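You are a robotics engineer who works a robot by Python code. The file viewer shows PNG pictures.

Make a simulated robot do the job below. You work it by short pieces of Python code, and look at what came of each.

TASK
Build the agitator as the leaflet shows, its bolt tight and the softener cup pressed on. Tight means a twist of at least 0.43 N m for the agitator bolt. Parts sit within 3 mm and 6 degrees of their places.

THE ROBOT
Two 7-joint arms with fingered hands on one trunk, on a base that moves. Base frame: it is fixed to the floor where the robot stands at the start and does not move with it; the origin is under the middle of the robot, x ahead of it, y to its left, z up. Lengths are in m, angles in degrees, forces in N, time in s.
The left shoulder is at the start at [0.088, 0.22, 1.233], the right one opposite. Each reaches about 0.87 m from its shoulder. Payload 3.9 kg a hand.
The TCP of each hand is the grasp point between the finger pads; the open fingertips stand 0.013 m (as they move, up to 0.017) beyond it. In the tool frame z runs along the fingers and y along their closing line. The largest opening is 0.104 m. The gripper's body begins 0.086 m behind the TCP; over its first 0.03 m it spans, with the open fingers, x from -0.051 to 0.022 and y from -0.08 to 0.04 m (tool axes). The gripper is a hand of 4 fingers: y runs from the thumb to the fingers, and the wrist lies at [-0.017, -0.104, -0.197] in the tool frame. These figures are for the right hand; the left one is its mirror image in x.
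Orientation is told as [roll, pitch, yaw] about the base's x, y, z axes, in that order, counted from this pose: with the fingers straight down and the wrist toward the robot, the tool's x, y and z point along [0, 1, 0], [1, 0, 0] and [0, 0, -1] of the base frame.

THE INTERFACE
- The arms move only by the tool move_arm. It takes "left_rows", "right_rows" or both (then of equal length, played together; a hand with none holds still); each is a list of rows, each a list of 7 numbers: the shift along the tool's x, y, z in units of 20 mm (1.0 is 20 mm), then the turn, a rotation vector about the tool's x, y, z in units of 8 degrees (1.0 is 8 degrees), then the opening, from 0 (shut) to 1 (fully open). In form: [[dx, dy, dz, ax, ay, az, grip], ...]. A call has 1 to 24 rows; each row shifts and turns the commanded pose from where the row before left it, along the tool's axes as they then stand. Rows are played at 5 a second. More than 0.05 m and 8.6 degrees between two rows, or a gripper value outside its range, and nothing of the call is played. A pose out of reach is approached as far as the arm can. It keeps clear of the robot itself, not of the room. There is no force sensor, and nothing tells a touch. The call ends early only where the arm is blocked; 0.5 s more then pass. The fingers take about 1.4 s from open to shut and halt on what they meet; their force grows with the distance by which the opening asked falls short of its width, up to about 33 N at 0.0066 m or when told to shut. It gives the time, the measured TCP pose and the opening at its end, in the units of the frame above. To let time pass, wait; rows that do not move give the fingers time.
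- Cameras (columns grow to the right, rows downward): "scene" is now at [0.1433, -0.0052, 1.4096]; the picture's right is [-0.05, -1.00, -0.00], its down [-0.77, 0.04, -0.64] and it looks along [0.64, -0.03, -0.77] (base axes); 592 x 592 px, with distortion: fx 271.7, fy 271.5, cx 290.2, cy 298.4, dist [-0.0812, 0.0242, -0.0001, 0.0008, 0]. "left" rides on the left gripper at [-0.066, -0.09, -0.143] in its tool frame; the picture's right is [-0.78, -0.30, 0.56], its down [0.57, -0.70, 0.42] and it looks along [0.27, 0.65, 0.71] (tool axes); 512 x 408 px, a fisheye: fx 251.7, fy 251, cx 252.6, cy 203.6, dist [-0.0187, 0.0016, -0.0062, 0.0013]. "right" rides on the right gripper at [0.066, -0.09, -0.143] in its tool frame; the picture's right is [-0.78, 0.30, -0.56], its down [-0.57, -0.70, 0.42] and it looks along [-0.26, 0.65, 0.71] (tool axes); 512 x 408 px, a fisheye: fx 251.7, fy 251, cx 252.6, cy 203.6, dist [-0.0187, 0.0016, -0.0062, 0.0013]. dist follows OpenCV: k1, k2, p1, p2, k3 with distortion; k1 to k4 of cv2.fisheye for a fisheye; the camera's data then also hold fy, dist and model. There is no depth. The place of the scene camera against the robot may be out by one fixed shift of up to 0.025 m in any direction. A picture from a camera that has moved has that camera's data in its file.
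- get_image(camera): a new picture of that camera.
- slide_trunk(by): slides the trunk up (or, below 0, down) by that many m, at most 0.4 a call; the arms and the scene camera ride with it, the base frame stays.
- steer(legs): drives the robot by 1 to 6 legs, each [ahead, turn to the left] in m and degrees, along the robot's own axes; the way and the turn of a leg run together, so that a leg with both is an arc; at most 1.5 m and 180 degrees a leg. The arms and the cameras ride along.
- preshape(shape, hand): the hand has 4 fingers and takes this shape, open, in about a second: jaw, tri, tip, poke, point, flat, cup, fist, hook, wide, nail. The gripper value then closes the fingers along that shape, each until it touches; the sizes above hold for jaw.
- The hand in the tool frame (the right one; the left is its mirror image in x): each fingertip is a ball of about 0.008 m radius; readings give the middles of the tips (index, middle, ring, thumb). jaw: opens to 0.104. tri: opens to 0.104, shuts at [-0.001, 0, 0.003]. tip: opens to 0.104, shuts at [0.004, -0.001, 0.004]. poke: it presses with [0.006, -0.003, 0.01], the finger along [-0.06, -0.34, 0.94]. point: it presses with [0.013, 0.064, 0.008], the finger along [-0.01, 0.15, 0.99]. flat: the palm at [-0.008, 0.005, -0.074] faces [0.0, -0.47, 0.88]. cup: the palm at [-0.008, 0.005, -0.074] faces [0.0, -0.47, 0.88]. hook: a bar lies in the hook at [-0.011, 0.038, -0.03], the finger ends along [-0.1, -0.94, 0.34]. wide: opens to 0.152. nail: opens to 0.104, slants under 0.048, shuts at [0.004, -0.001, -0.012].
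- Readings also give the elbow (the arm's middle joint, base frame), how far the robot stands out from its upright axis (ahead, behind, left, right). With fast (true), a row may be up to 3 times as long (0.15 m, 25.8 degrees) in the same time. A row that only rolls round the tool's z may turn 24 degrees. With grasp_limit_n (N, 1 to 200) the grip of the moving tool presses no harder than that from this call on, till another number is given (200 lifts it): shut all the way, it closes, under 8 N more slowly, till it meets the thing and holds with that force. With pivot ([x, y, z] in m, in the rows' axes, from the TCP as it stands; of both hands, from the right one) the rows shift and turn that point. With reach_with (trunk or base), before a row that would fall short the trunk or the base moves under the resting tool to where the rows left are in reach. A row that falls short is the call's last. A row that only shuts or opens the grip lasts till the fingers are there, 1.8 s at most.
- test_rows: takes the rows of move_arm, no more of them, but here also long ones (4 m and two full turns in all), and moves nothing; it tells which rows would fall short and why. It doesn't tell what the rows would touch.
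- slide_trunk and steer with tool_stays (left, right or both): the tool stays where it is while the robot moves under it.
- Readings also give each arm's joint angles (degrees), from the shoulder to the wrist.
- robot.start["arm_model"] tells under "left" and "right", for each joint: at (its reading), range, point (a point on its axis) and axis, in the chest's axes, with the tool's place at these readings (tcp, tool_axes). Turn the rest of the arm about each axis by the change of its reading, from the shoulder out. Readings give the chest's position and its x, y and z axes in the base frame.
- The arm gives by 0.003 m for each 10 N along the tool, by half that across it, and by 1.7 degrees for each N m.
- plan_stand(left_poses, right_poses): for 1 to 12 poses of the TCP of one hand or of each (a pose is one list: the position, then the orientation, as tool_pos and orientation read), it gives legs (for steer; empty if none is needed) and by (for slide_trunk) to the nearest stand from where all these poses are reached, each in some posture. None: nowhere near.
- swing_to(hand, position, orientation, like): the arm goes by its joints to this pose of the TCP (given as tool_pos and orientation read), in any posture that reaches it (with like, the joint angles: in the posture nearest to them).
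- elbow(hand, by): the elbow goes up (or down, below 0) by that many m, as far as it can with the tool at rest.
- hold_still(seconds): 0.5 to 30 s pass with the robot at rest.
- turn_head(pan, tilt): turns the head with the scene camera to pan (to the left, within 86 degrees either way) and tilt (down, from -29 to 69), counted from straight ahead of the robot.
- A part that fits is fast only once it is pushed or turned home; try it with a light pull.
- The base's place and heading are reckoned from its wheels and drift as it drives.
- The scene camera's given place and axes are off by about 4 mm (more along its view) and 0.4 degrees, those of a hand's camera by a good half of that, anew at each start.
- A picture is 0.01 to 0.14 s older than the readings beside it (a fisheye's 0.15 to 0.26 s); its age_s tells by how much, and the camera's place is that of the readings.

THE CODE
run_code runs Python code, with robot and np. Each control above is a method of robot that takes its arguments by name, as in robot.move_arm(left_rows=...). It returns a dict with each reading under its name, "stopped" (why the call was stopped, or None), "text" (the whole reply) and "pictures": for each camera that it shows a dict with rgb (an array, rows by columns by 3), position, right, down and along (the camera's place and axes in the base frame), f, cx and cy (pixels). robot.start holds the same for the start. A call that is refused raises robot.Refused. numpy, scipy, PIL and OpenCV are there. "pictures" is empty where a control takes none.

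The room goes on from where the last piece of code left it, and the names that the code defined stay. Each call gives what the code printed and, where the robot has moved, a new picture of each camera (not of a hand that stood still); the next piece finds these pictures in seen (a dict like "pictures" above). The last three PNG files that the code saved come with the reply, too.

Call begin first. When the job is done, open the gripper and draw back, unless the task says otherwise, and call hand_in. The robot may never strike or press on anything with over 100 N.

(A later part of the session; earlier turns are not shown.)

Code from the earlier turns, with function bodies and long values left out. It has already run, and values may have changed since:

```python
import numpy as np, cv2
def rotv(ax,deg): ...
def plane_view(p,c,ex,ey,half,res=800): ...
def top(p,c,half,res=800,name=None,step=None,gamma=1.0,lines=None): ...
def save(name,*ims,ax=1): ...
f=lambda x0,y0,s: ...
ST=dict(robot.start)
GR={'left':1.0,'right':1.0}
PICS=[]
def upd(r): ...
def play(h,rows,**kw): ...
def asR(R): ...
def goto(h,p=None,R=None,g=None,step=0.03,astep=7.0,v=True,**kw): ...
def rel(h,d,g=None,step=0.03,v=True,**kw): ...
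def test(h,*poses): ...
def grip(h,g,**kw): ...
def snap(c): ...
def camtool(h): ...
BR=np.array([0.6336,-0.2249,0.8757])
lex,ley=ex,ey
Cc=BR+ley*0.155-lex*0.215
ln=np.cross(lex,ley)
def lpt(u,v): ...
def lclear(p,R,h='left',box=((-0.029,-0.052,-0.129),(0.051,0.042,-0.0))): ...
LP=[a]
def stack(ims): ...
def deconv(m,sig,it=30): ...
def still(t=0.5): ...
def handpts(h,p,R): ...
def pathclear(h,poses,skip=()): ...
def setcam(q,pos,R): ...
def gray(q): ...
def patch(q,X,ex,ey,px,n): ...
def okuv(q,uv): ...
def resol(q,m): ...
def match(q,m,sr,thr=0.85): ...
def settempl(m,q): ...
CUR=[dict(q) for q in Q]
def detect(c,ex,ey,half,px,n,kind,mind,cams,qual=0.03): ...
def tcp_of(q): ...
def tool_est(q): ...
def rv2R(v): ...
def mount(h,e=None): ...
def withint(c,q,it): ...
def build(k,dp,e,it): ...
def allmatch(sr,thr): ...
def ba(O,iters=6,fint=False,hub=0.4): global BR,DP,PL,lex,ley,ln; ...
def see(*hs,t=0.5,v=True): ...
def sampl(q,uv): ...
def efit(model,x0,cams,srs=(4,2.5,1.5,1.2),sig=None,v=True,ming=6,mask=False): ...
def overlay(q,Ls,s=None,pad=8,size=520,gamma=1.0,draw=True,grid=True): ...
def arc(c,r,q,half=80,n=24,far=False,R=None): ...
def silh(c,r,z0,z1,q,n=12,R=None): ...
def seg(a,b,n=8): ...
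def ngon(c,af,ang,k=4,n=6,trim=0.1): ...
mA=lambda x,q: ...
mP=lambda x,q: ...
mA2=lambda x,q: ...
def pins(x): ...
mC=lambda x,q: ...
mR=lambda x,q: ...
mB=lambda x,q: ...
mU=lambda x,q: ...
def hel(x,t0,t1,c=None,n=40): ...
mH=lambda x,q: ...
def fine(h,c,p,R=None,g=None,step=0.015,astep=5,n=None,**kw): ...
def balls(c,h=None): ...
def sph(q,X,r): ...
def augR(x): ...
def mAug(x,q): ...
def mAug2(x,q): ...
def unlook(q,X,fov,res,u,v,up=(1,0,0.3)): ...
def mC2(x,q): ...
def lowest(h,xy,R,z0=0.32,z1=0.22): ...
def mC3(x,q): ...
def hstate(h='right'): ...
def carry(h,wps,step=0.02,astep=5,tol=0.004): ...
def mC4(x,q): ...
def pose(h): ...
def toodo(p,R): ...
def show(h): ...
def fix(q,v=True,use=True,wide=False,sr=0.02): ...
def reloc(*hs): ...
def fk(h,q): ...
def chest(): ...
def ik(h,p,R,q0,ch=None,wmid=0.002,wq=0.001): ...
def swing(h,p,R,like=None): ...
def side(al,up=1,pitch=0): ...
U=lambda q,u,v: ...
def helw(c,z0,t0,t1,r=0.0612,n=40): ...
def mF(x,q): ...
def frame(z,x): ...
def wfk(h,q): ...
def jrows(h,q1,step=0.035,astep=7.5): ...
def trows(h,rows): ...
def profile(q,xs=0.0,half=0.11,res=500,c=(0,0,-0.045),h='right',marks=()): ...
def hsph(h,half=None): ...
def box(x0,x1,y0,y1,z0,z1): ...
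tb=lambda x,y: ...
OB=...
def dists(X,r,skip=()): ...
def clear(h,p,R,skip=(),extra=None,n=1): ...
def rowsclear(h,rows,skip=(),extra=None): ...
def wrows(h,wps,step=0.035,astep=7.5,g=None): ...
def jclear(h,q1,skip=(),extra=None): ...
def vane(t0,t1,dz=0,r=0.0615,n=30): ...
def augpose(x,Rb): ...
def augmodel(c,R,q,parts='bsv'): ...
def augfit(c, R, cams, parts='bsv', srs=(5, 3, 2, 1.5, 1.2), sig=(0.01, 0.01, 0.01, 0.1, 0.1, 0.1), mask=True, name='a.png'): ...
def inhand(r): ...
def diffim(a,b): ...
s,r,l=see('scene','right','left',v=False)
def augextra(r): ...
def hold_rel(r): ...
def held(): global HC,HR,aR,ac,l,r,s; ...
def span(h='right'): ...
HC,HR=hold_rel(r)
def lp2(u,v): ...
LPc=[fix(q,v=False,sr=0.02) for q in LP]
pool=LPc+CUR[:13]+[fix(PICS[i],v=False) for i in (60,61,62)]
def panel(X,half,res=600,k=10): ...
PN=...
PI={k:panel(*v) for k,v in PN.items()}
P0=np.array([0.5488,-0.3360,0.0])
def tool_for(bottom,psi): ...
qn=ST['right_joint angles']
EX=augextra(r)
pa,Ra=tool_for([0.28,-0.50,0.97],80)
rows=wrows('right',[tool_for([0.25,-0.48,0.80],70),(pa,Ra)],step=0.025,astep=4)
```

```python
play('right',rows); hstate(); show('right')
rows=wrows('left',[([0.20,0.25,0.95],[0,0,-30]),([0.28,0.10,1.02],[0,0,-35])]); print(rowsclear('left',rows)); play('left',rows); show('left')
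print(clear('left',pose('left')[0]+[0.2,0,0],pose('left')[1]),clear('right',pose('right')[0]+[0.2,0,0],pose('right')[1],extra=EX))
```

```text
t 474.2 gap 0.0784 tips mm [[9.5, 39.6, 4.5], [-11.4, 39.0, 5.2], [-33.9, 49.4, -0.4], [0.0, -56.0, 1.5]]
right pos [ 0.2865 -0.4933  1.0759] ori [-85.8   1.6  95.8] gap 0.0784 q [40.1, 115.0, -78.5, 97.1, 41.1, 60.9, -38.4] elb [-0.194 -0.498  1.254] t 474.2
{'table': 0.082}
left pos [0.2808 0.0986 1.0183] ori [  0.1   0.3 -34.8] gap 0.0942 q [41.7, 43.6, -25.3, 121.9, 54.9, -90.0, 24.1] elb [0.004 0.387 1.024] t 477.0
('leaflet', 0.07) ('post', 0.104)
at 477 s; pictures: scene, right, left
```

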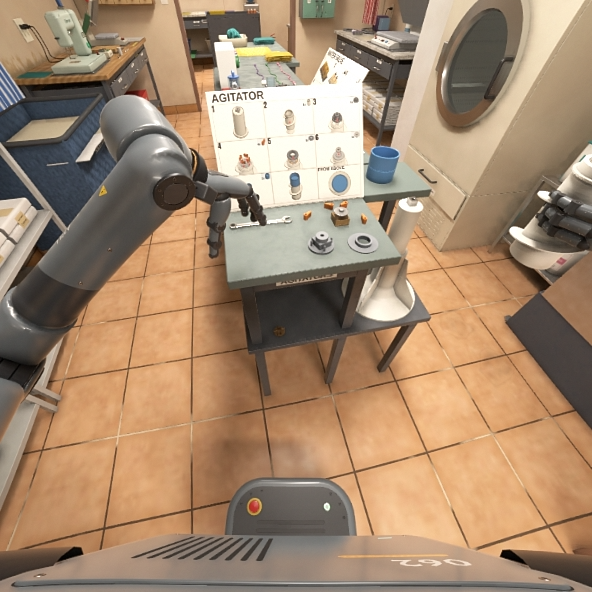

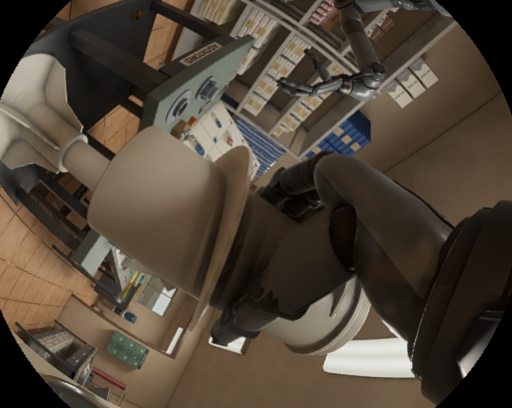

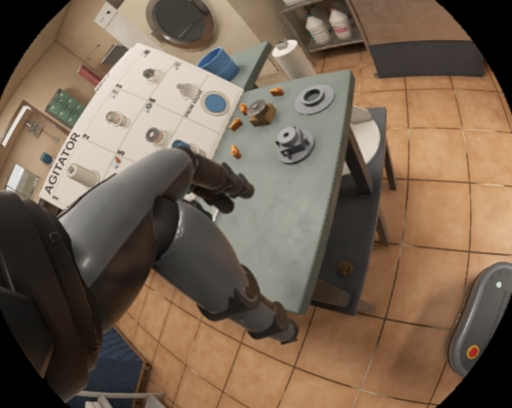

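```python
upd(robot.steer(legs=[[0.19,0]])); print(ST['robot x, y, heading']); hstate()
cs=reloc('scene','left')
lo=([0.53,-0.10,0.98],[0,0,-50]); rows=wrows('left',[([0.50,0.0,1.0],[0,0,-45]),lo]); print(rowsclear('left',rows)); trows('left',rows)
rows2=wrows('right',[tool_for([*P0[:2],0.965],90)],step=0.02,astep=4); print(rowsclear('right',rows2,extra=EX)); trows('right',rows2)
```

```text
[-0.0869, -0.0006, 0.3]
t 481.3 gap 0.0791 tips mm [[9.5, 39.6, 4.5], [-11.2, 38.4, 4.0], [-33.9, 49.4, -0.4], [-0.3, -57.1, 2.1]]
[scene #114] n=124 res=0.10 corr mm [-0.5  0.4  0.4] yaw -0.09 sd [0.23 0.12 0.12] tool [ 0.0699 -0.0013  1.3357] 
[left #115] n=88 res=0.07 corr mm [ 0.1 -1.2  0.3] yaw -0.14 sd [0.12 0.09 0.09] tool [0.4713 0.0996 1.0189] [  0.17   0.35 -34.84]
ODO -0.09314170225526146 [ 0.001  -0.0002  0.    ]
{'leaflet': 0.051, 'bolt': 0.052}
8 every row is in reach
{'post': 0.003}
10 every row is in reach
at 484 s; pictures: scene, right, left
```

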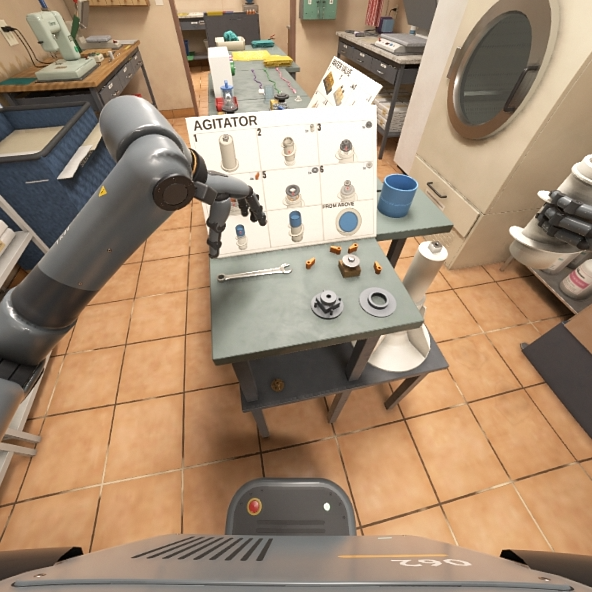

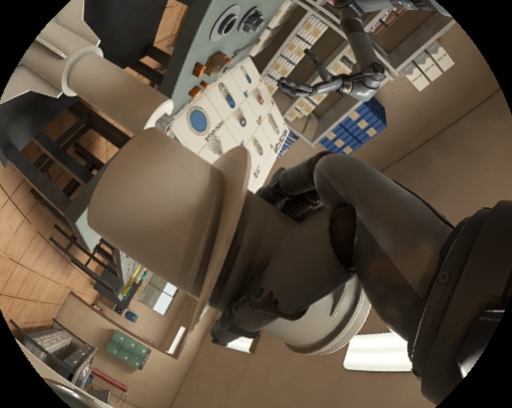

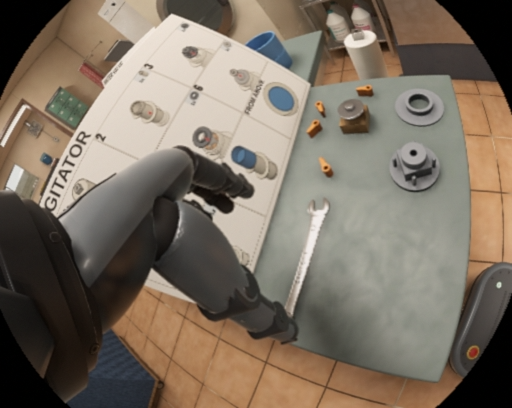

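```python
play('left',rows); show('left'); play('right',rows2); show('right'); hstate()
def held(v=True):
    global r,s,l
    s,r,l=see('scene','right','left',v=v); return r['tp']+r['tR']@HC,r['tR']@HR
c_,R_=held(); ac,aR=augfit(c_,R_,[s,r,l],parts='btsv',mask=False); inhand(r); HC,HR=hold_rel(r)
mPs=lambda x,q:silh([x[0],x[1],0],x[2],0.885 if q['cam']=='left' else 0.80,0.908,q)
xq=efit(mPs,[*P0[:2],0.0335],[s,r,l],srs=(2,1.5,1.2))
save('b.png',*[overlay(q,mPs(xq,q)+[arc(ac,0.0412,q,90,R=aR)],size=520,gamma=0.8,pad=10) for q in (s,r,l)])
```

```text
left pos [ 0.5316 -0.0991  0.9807] ori [ -0.2   0.  -50. ] gap 0.0942 q [61.7, 19.2, -43.8, 89.1, 51.4, -76.8, 15.0] elb [0.269 0.247 1.048] t 488.3
right pos [ 0.5523 -0.3281  1.0679] ori [-86.2   1.8 106.4] gap 0.0792 q [46.3, 98.4, -70.4, 100.5, 30.4, 44.8, -34.1] elb [ 0.056 -0.502  1.202] t 491.1
t 491.1 gap 0.0792 tips mm [[9.5, 39.6, 4.5], [-11.2, 38.4, 4.0], [-32.3, 45.2, 0.4], [0.2, -56.1, 2.0]]
[scene #116] n=52 res=0.12 corr mm [0.3 0.7 0.5] yaw -0.0 sd [0.37 0.24 0.19] tool [ 0.0704 -0.0011  1.3358] 
[right #117] n=16 res=0.08 corr mm [ 0.8 -0.1  0.7] yaw -0.03 sd [0.33 0.49 0.27] tool [ 0.5523 -0.3277  1.0689] [-86.21   1.85 106.37]
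[left #118] n=20 res=0.12 corr mm [-0.  -0.1 -0.8] yaw -0.03 sd [0.23 0.14 0.18] tool [ 0.5316 -0.0991  0.9801] [  0.09  -0.02 -50.01]
fit [ 0.5538 -0.3332  0.9637  0.0074 -0.0226 -0.1412] sd*1000 [0.1  0.13 0.06 1.03 1.15 6.65] n 368 / 538 med 0.39
bottom [ 0.5538 -0.3332  0.9637] axis [-0.0238 -0.0068  0.9997] top [ 0.5493 -0.3345  1.1491] yaw 82.2
in hand: mid [ 5.6045 -5.573  -2.2689] axis [-0.9954 -0.032  -0.0907]
  r 45.5 d 94.1 vane dz -32.5
  r 45.1 d 114.7 vane dz -11.4
  r 52.3 d 135.9 vane dz 9.0
  r 50.6 d 106.6 vane dz 18.9
fit [ 0.549  -0.3362  0.0341] sd*1000 [0.15 0.17 0.08] n 58 / 66 med 0.15
at 493 s; pictures: scene, right, left, a.png, b.png
```

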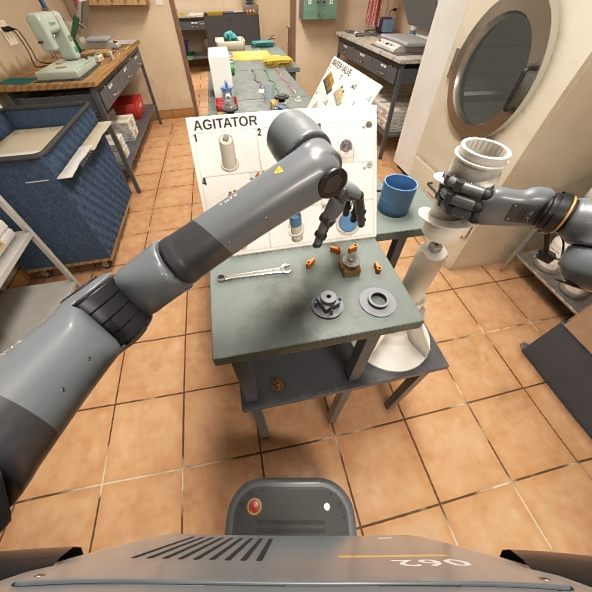

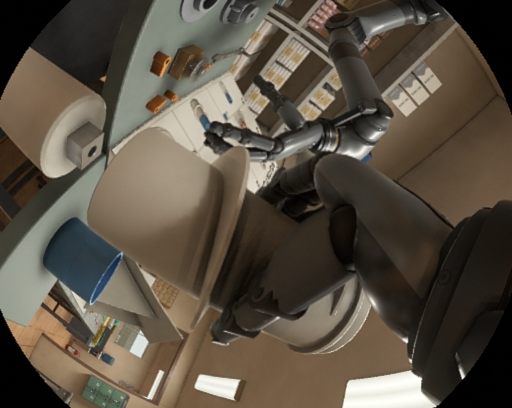

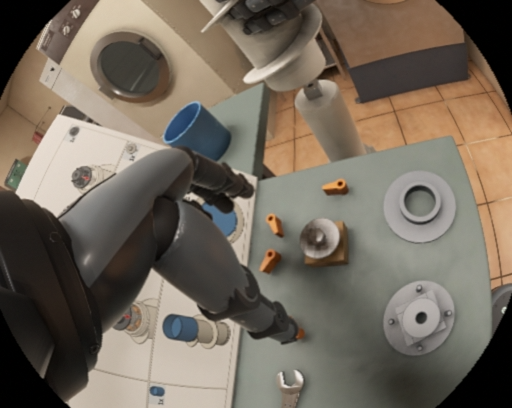

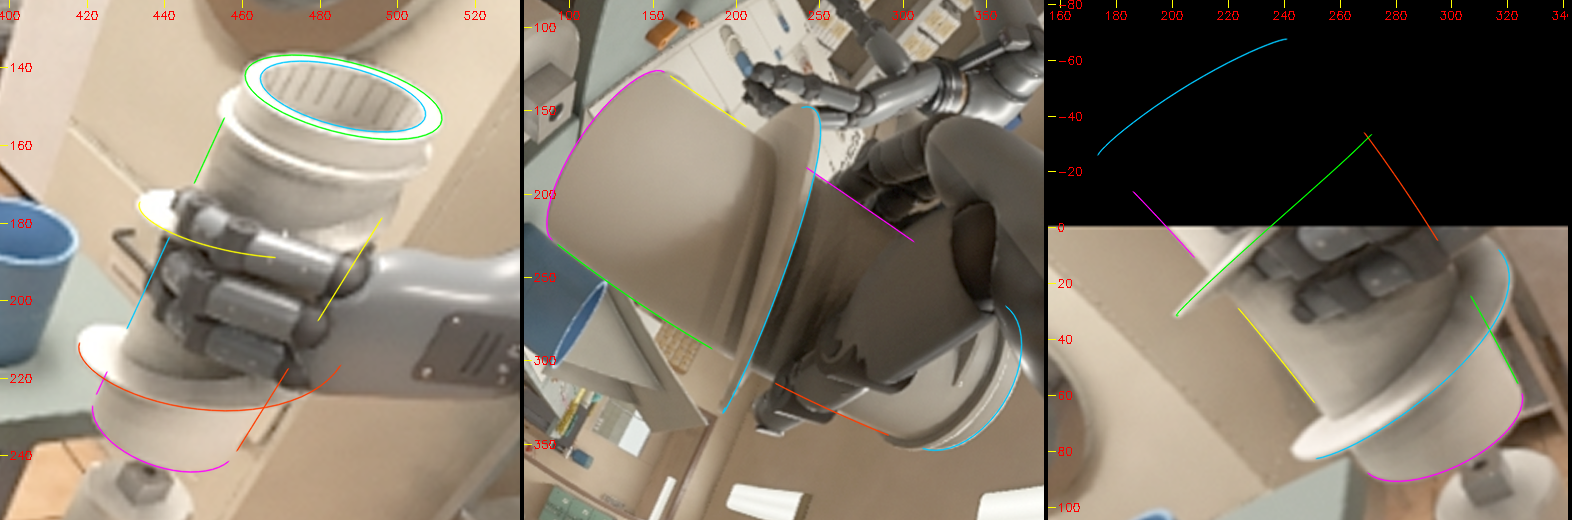

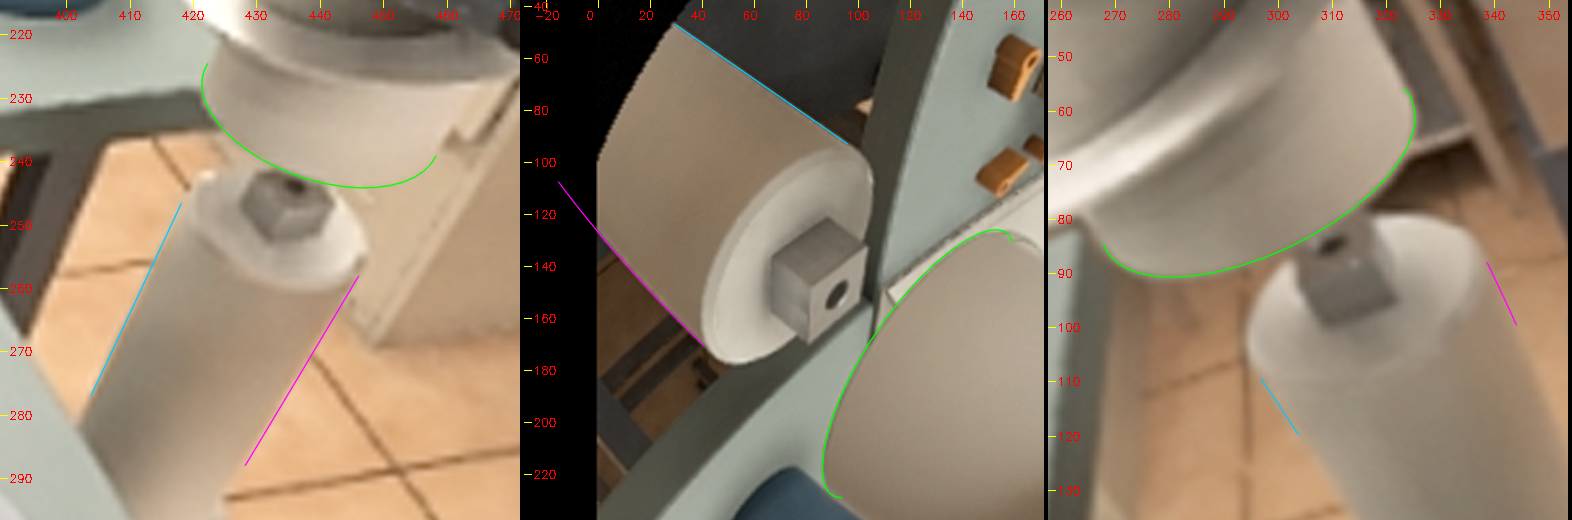

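```python
P0=np.array([0.5489,-0.3361,0.0]); PSI=84
def augto(z,step=0.008,dxy=(0,0)):
    p,R=tool_for([P0[0]+dxy[0],P0[1]+dxy[1],z],PSI); fine('right',r,p,R,step=step,astep=1.5)
def augmeas(name='a.png'):
    global ac,aR,HC,HR
    c_,R_=held(False); ac,aR=augfit(c_,R_,[s,r,l],parts='btsv',mask=False,srs=(3,2,1.5,1.2),name=name); HC,HR=hold_rel(r)
    print('  off mm',((ac-P0)[:2]*1000).round(2),'tilt deg',np.degrees(aR[:2,2]).round(2),'in hand',((HC+0.1*HR[:,2])*1000).round(1),HR[:,2],'tool',r['tp'])
augto(0.945); augmeas(None); augto(0.924,0.005); augmeas()
save('b.png',*[overlay(q,mPs(xq,q)+[arc(ac,0.0412,q,90,R=aR)],size=520,gamma=0.8,pad=10) for q in (s,r,l)])
```

```text
fit [ 0.5487 -0.3351  0.9465  0.003  -0.01    0.0068] sd*1000 [0.11 0.11 0.07 0.93 1.16 8.02] n 381 / 525 med 0.36
bottom [ 0.5487 -0.3351  0.9465] axis [-0.0066 -0.0029  1.    ] top [ 0.5475 -0.3356  1.1319] yaw 84.3
  off mm [-0.19  1.03] tilt deg [-0.38 -0.17] in hand [ 5.6 -5.5 -2.3] [-0.9944 -0.0318 -0.1011] tool [ 0.5489 -0.3291  1.0516]
fit [ 0.5506 -0.3367  0.9228 -0.0049 -0.0004 -0.0272] sd*1000 [0.12 0.12 0.07 0.91 1.12 7.74] n 401 / 598 med 0.31
bottom [ 0.5506 -0.3367  0.9228] axis [-0.0092  0.002   1.    ] top [ 0.5489 -0.3363  1.1082] yaw 82.2
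  off mm [ 1.73 -0.56] tilt deg [-0.53  0.11] in hand [ 5.6 -5.4 -1.8] [-0.9946 -0.0268 -0.0999] tool [ 0.5502 -0.3305  1.028 ]
at 502 s; pictures: scene, right, a.png, b.png
```

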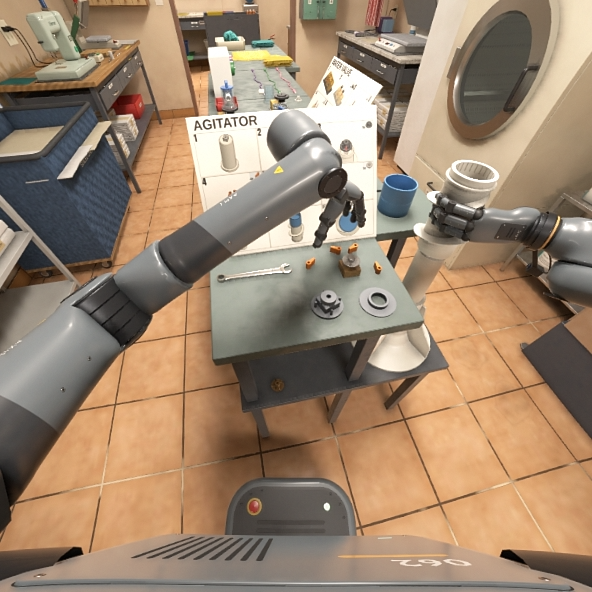

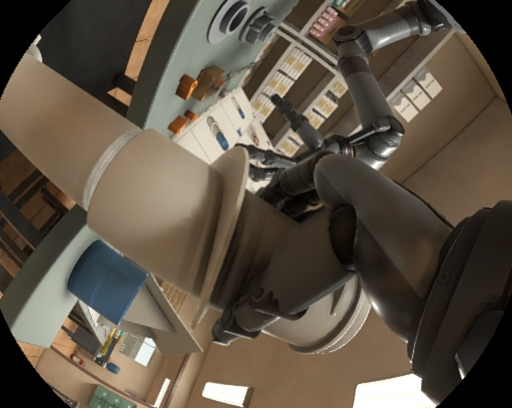

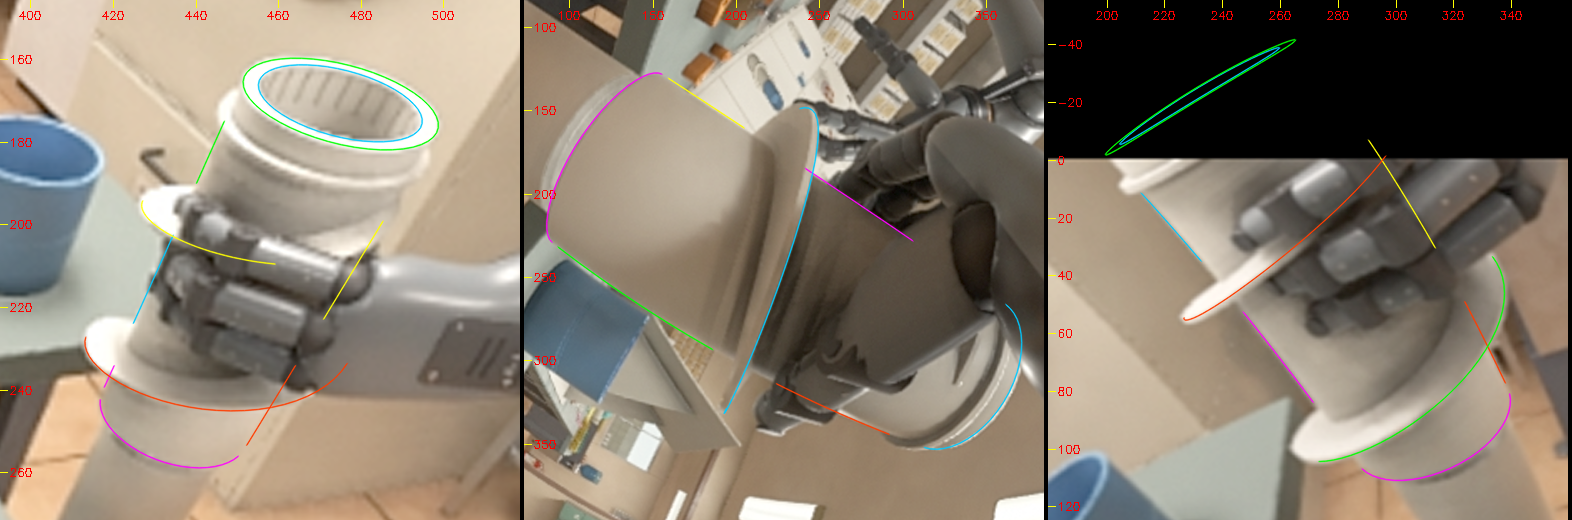

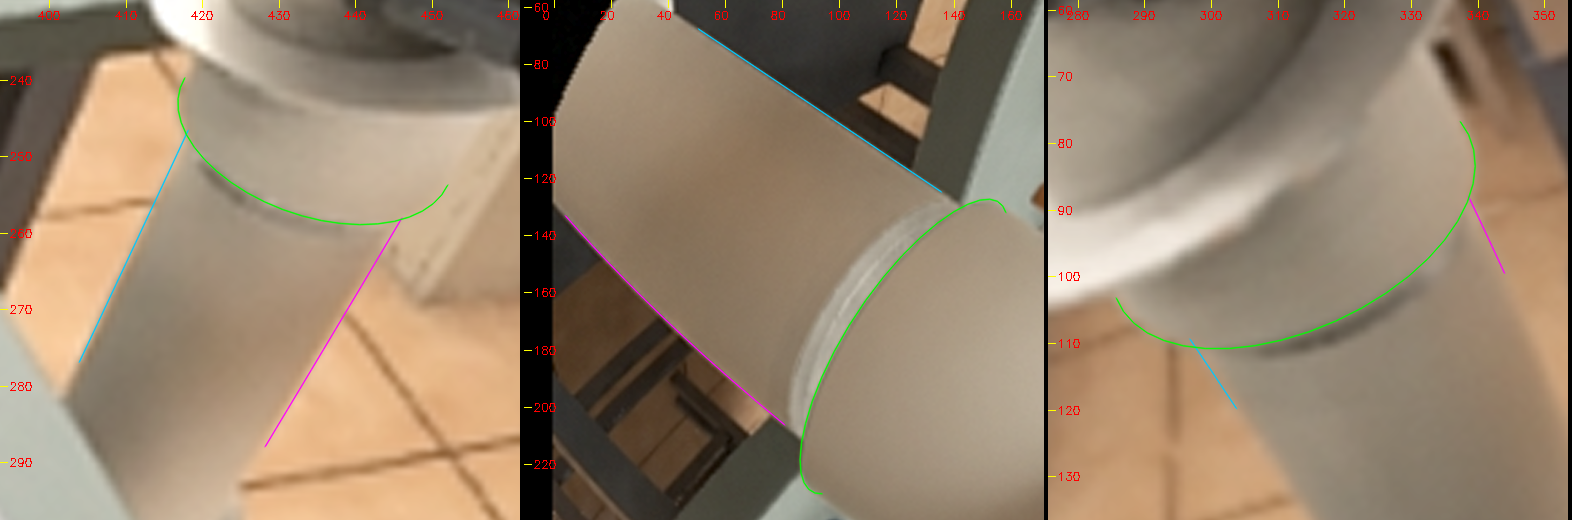

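```python
PSI=82.5
augto(0.9205,0.003); augmeas(None)
augto(0.905,0.003); augmeas()
```

```text
fit [ 0.5496 -0.3355  0.9207  0.003  -0.0045  0.0177] sd*1000 [0.12 0.12 0.07 0.94 1.14 8.16] n 389 / 598 med 0.31
bottom [ 0.5496 -0.3355  0.9207] axis [-0.002  -0.0019  1.    ] top [ 0.5492 -0.3358  1.1062] yaw 83.7
  off mm [0.67 0.65] tilt deg [-0.11 -0.11] in hand [ 5.7 -5.3 -1.8] [-0.9941 -0.0283 -0.1051] tool [ 0.55   -0.3297  1.026 ]
fit [ 0.5486 -0.3372  0.9051 -0.0085 -0.0041  0.021 ] sd*1000 [0.11 0.12 0.07 0.95 1.08 8.45] n 415 / 598 med 0.36
bottom [ 0.5486 -0.3372  0.9051] axis [-0.0062  0.0065  1.    ] top [ 0.5474 -0.336   1.0906] yaw 83.6
  off mm [-0.31 -1.07] tilt deg [-0.36  0.37] in hand [ 5.1 -5.2 -1.5] [-0.9941 -0.019  -0.1067] tool [ 0.5484 -0.3308  1.0099]
at 511 s; pictures: scene, right, a.png
```

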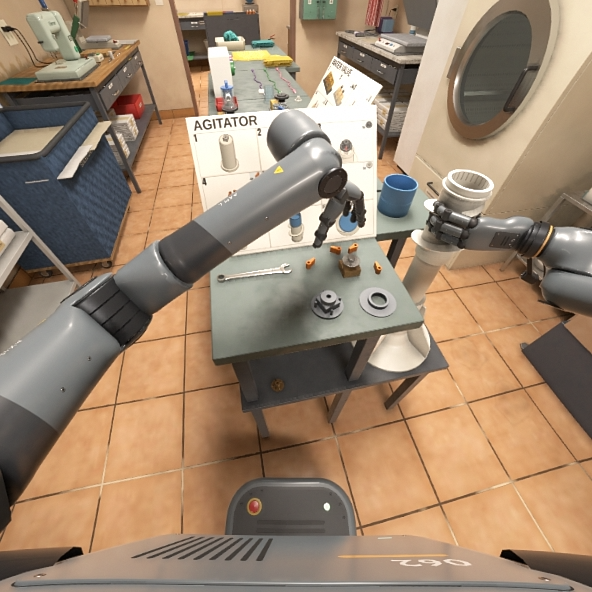

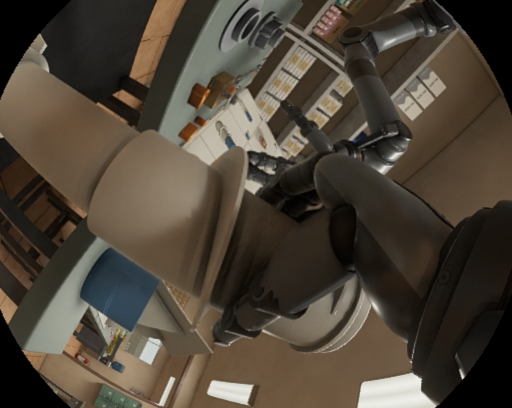

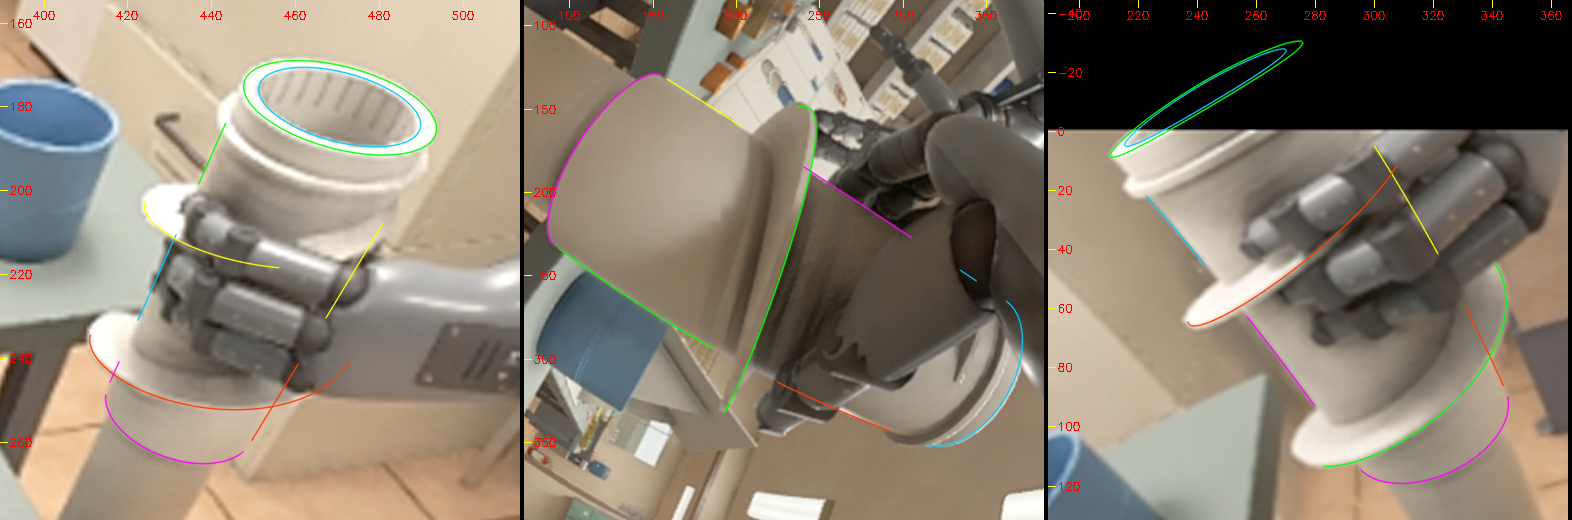

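```python
PSI=83.5
for z in (0.875,0.84,0.805,0.77):
    augto(z,0.006); augmeas(); print('   clear',clear('right',r['tp'],r['tR'],skip=('post',),n=2),ST['right_joint angles'])
    if abs(ac[2]-z)>0.003: break
hstate()
```

```text
fit [ 0.5488 -0.3374  0.874   0.0027 -0.0085 -0.0102] sd*1000 [0.1  0.12 0.07 0.89 0.97 8.1 ] n 459 / 611 med 0.31
bottom [ 0.5488 -0.3374  0.874 ] axis [-0.0054  0.0053  1.    ] top [ 0.5478 -0.3364  1.0595] yaw 83.0
  off mm [-0.1  -1.33] tilt deg [-0.31  0.31] in hand [ 5.5 -5.4 -1.4] [-0.9931 -0.0192 -0.1155] tool [ 0.5486 -0.331   0.9793]
   clear [('table', 0.088), ('ring', 0.113)] [43.9, 91.9, -76.4, 95.8, 31.6, 47.0, -40.9]
fit [ 0.5497 -0.3356  0.8415 -0.0009 -0.0025  0.0019] sd*1000 [0.1  0.11 0.07 0.86 0.83 7.77] n 513 / 598 med 0.32
bottom [ 0.5497 -0.3356  0.8415] axis [ 0.0019 -0.0033  1.    ] top [ 0.5501 -0.3363  1.027 ] yaw 83.6
  off mm [0.84 0.45] tilt deg [ 0.11 -0.19] in hand [ 5.5 -5.2 -1.5] [-0.9929 -0.0176 -0.1176] tool [ 0.5504 -0.3303  0.9467]
   clear [('table', 0.061), ('ring', 0.095)] [42.2, 87.8, -77.1, 91.9, 31.3, 48.7, -42.4]
fit [ 0.5491 -0.3359  0.8043 -0.0005 -0.0046 -0.0012] sd*1000 [0.1  0.12 0.08 0.9  0.85 8.66] n 499 / 598 med 0.34
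bottom [ 0.5491 -0.3359  0.8043] axis [-0.002  -0.0037  1.    ] top [ 0.5487 -0.3366  0.9898] yaw 83.5
  off mm [0.18 0.21] tilt deg [-0.12 -0.21] in hand [ 5.4 -5.2 -1.6] [-0.9924 -0.0158 -0.1218] tool [ 0.5494 -0.3306  0.9094]
   clear [('table', 0.037), ('ring', 0.084)] [39.6, 83.6, -77.4, 88.0, 31.5, 50.1, -45.5]
fit [ 0.5482 -0.3361  0.7704  0.0019  0.0015  0.0184] sd*1000 [0.12 0.14 0.08 1.01 0.97 9.87] n 436 / 598 med 0.31
bottom [ 0.5482 -0.3361  0.7704] axis [-0.0014  0.0036  1.    ] top [ 0.5479 -0.3355  0.9559] yaw 84.7
  off mm [-0.73 -0.02] tilt deg [-0.08  0.2 ] in hand [ 5.4 -5.6 -1.8] [-0.9925 -0.0181 -0.121 ] tool [ 0.5487 -0.3296  0.8753]
   clear [('table', 0.028), ('ring', 0.079)] [37.7, 79.3, -77.9, 83.5, 31.1, 51.3, -47.8]
t 529.9 gap 0.0793 tips mm [[9.8, 39.9, 3.3], [-11.1, 40.7, 4.3], [-32.9, 41.6, -0.2], [0.5, -55.6, 3.1]]
at 531 s; pictures: scene, right, a.png
```

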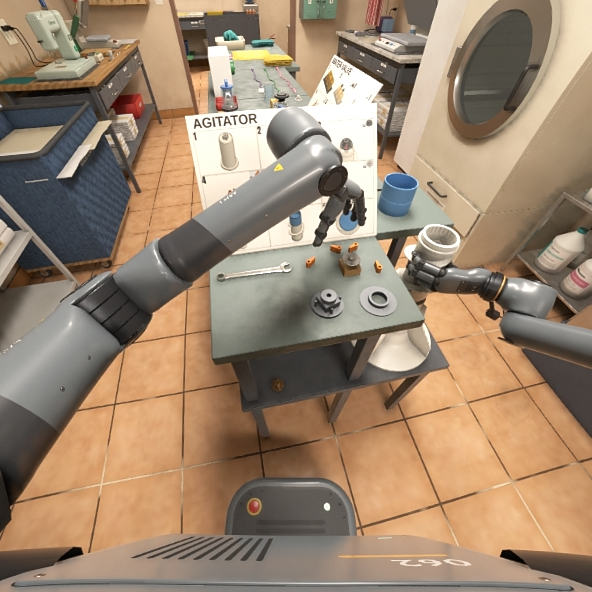

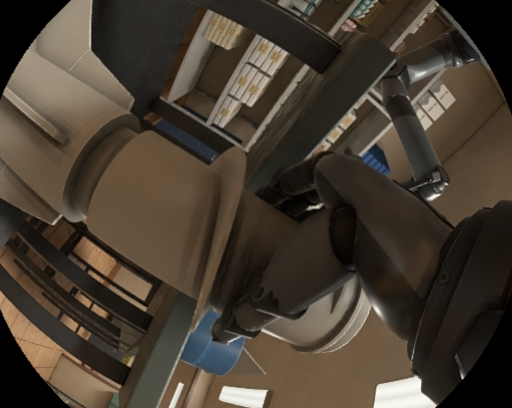

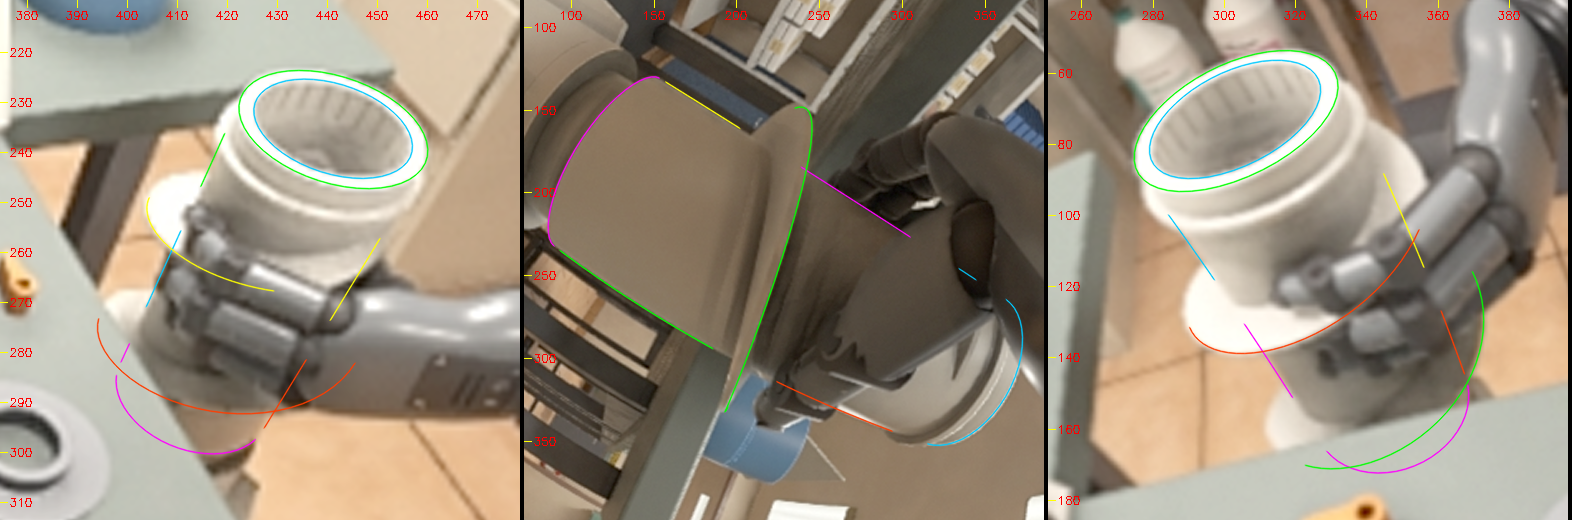

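```python
mS=lambda x,q:[arc([P0[0],P0[1],x[0]],x[1],q,75),arc([P0[0],P0[1],x[0]],0.0341,q,60)]+silh([*P0[:2],0],x[1],x[0]-0.008,x[0]-0.002,q,4)
xs=efit(mS,[0.750,0.044],[r],srs=(3,2,1.5),ming=2)
save('b.png',overlay(r,mS(xs,r),size=600,gamma=0.6,pad=25))
for z in (0.755,0.7485):
    augto(z,0.003); augmeas()
save('c.png',overlay(r,mS(xs,r),size=600,gamma=0.6,pad=25,draw=False))
```

```text
fit [0.7512 0.0438] sd*1000 [0.12 0.15] n 43 / 52 med 0.13
fit [ 0.5495 -0.3362  0.7544  0.0008  0.0008 -0.0243] sd*1000 [0.11 0.13 0.07 0.94 0.85 8.71] n 417 / 611 med 0.27
bottom [ 0.5495 -0.3362  0.7544] axis [-0.0003  0.0007  1.    ] top [ 0.5495 -0.336   0.9399] yaw 82.2
  off mm [ 0.65 -0.07] tilt deg [-0.02  0.04] in hand [ 5.5 -5.5 -1.6] [-0.9925 -0.019  -0.1205] tool [ 0.5501 -0.3301  0.8596]
fit [ 0.5493 -0.3372  0.7502 -0.0055  0.0011 -0.0603] sd*1000 [0.12 0.14 0.1  0.96 0.95 9.43] n 412 / 598 med 0.27
bottom [ 0.5493 -0.3372  0.7502] axis [0.0018 0.0018 1.    ] top [ 0.5496 -0.3369  0.9357] yaw 80.0
  off mm [ 0.39 -1.15] tilt deg [0.1 0.1] in hand [ 6.  -5.7 -1.6] [-0.9929 -0.0142 -0.1178] tool [ 0.55   -0.3308  0.8558]
at 541 s; pictures: scene, right, b.png, a.png, c.png
```

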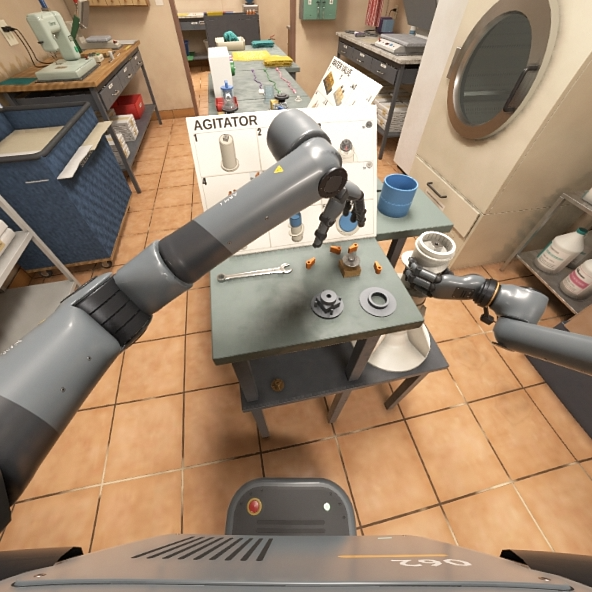

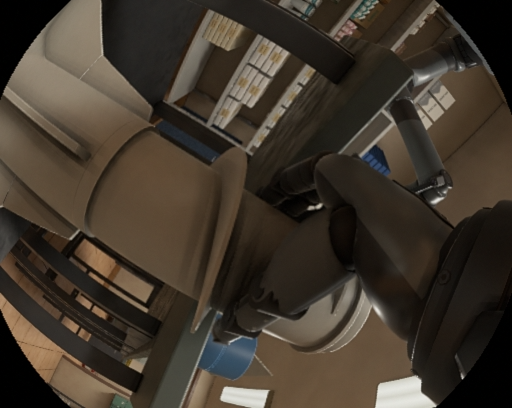

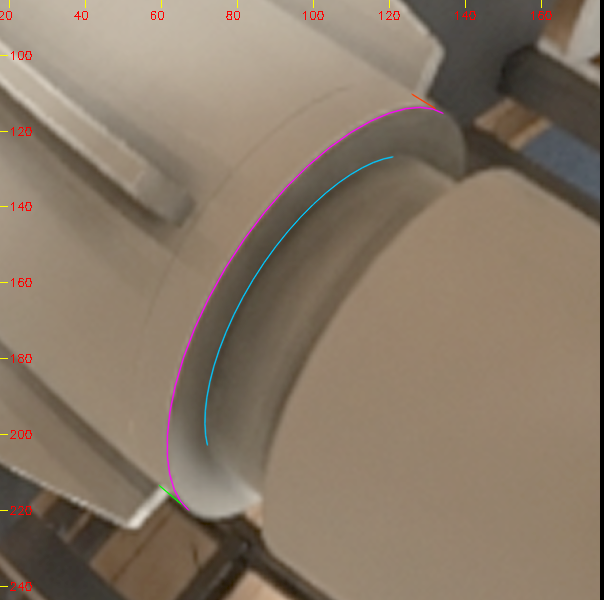

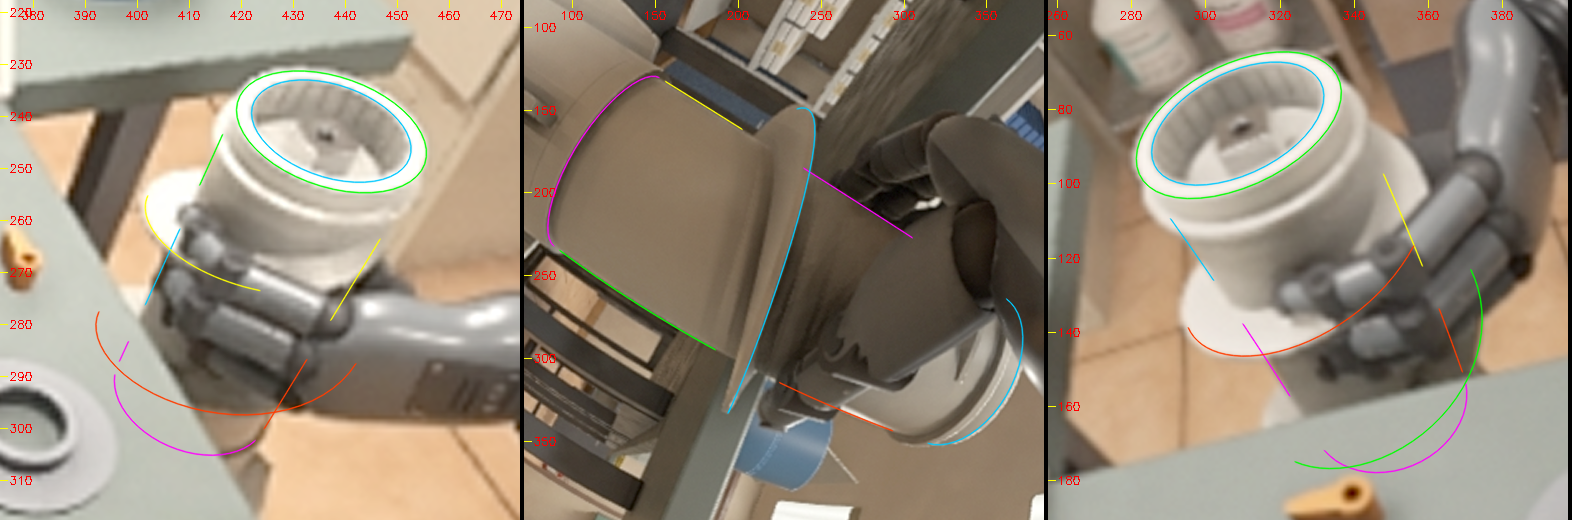

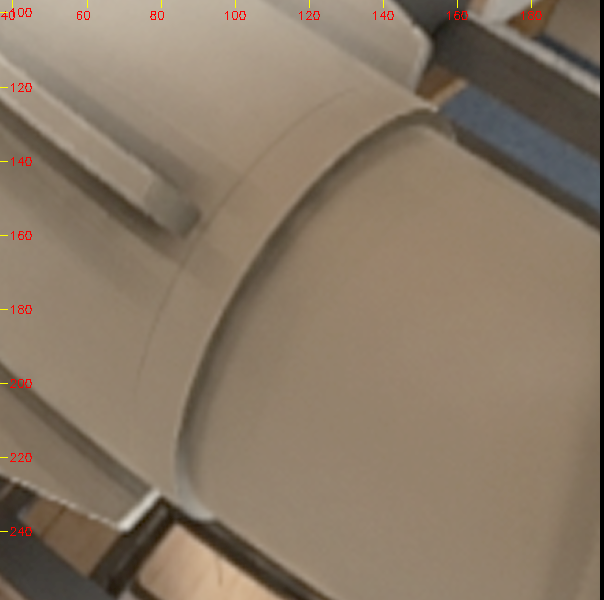

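```python
rel('right',[0,0,-0.002],v=False); augmeas(None); rel('right',[0,0,0.0005],v=False)
grip('right',0.72); still(0.5)
p,R=pose('right'); print(clear('right',p,R,skip=('post',),n=2))
rows=wrows('right',[(p-0.05*R[:,2]-0.003*R[:,1],R),(p-0.11*R[:,2]-0.02*R[:,1],R)],step=0.008); print(rowsclear('right',rows,skip=('post',))); trows('right',rows)
```

```text
fit [ 0.5493 -0.337   0.7499  0.003   0.0017 -0.022 ] sd*1000 [ 0.12  0.14  0.09  1.01  0.92 10.12] n 428 / 598 med 0.32
bottom [ 0.5493 -0.337   0.7499] axis [ 0.0027 -0.0006  1.    ] top [ 0.5498 -0.3371  0.9354] yaw 78.7
  off mm [ 0.38 -0.9 ] tilt deg [ 0.15 -0.03] in hand [ 6.3 -5.9 -1.5] [-0.993  -0.0176 -0.1171] tool [ 0.5499 -0.3306  0.8558]
right gap 0.1083 tips [[0.0132, 0.0613, 0.0014], [-0.0113, 0.0627, 0.002], [-0.0356, 0.0627, -0.0015], [-0.0006, -0.0648, 0.0003]]
[('table', 0.018), ('ring', 0.071)]
{'table': 0.018}
15 every row is in reach
at 550 s; pictures: scene, right
```

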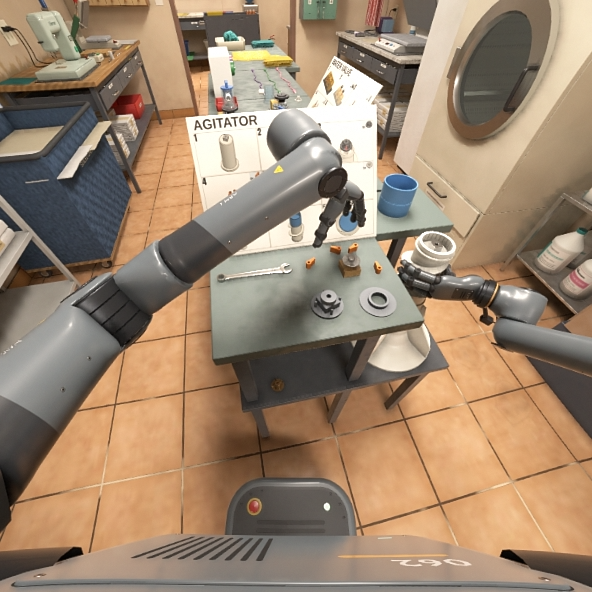

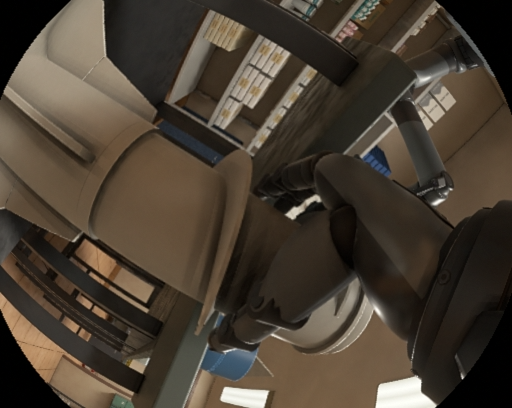

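```python
play('right',rows); show('right')
OB['auger']=('cyl',P0[:2],0.062,0.75,0.915); OB['post']=('cyl',P0[:2],0.045,0.5,0.936)
p,R=pose('right'); rows=wrows('right',[([0.43,-0.47,0.90],R),([0.45,-0.50,1.02],R)]); print(rowsclear('right',rows)); play('right',rows); show('right')
q1=ik('right',[0.50,-0.42,1.04],[0,0,12],[10,45,5,120,50,-95,10],wq=0.003); print(q1,jclear('right',q1[0]))
```

```text
right pos [ 0.4521 -0.3817  0.8656] ori [-83.1   1.  107.4] gap 0.1093 q [25.0, 91.8, -76.5, 93.2, 34.2, 60.4, -56.0] elb [ 0.046 -0.512  1.146] t 555.5
{'auger': 0.045}
right pos [ 0.4508 -0.4998  1.0211] ori [-83.    1.  107.4] gap 0.1093 q [28.9, 105.0, -72.8, 81.6, 30.1, 76.8, -35.0] elb [ 0.021 -0.506  1.218] t 557.5
(array([ 24.,  60.,   7., 105.,  63., -88.,   6.]), 0.0, array([ 0.11, -0.47,  1.05]), array([ 0.4 , -0.46,  1.24])) ({'auger': 0.123, 'arm-auger': 0.204, 'post': 0.08, 'arm-post': 0.183, 'cup': 0.129}, [[0.45, -0.501, 1.019], [0.565, -0.481, 1.027], [0.627, -0.47, 1.041], [0.632, -0.457, 1.044], [0.588, -0.437, 1.043], [0.502, -0.42, 1.046]])
at 558 s; pictures: scene, right
```

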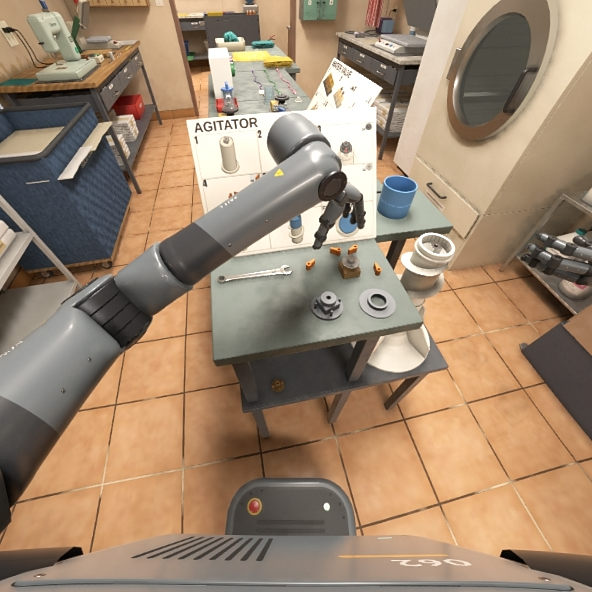

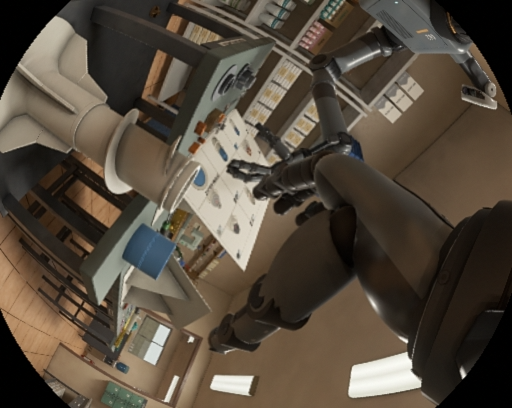

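```python
rel('right',[0,0,0.06])
q1=ik('right',[0.50,-0.44,1.09],[0,0,12],[10,45,5,120,50,-95,10],wq=0.003); print(jclear('right',q1[0]))
swing('right',[0.50,-0.44,1.09],[0,0,12],like=q1[0])
upd(robot.preshape(shape='tri',hand='right')); GR['right']=1.0
goto('right',[0.60,-0.39,0.99],[0,0,5],g=0.5)
r,l,s=see('right','left','scene',t=1.0)
save('a.png',top(r,[*P0[:2],0.93],0.07,780),top(l,[*P0[:2],0.93],0.07,780))
```

```text
right pos [ 0.4493 -0.501   1.0783] ori [-83.    1.  107.4] gap 0.1093 q [30.4, 111.2, -70.0, 84.6, 30.3, 77.0, -29.6] elb [ 0.006 -0.503  1.247] t 560.6
({'post': 0.145, 'arm-auger': 0.278, 'arm-post': 0.245, 'arm-table': 0.311}, [[0.449, -0.501, 1.079], [0.567, -0.497, 1.101], [0.628, -0.502, 1.12], [0.633, -0.496, 1.116], [0.587, -0.47, 1.1], [0.499, -0.439, 1.092]])
right pos [ 0.4999 -0.4398  1.09  ] ori [ 0.1  0.1 11.8] gap 0.1093 q [27.3, 74.6, 1.8, 100.3, 77.2, -83.1, 7.0] elb [ 0.094 -0.491  1.112] t 565.7
right pos [ 0.6019 -0.3899  0.9886] ori [0.1 0.  5.1] gap 0.0517 q [41.0, 59.3, -20.4, 86.3, 58.4, -72.8, 14.8] elb [ 0.165 -0.444  1.079] t 568.5
   err mm [ 1.9  0.1 -1.4] deg 0.15
[right #152] n=28 res=0.06 corr mm [0.3 0.8 0.4] yaw 0.03 sd [0.21 0.16 0.17] tool [ 0.6018 -0.3891  0.9895] [ 0.   -0.05  5.16]
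[left #153] n=19 res=0.10 corr mm [0.4 0.4 0.8] yaw -0.04 sd [0.25 0.16 0.19] tool [ 0.5314 -0.0989  0.9802] [  0.1   -0.04 -50.02]
[scene #154] n=63 res=0.14 corr mm [0.4 0.7 0.4] yaw 0.0 sd [0.34 0.23 0.19] tool [ 0.0701 -0.0008  1.3419]
at 571 s; pictures: scene, right, a.png
```

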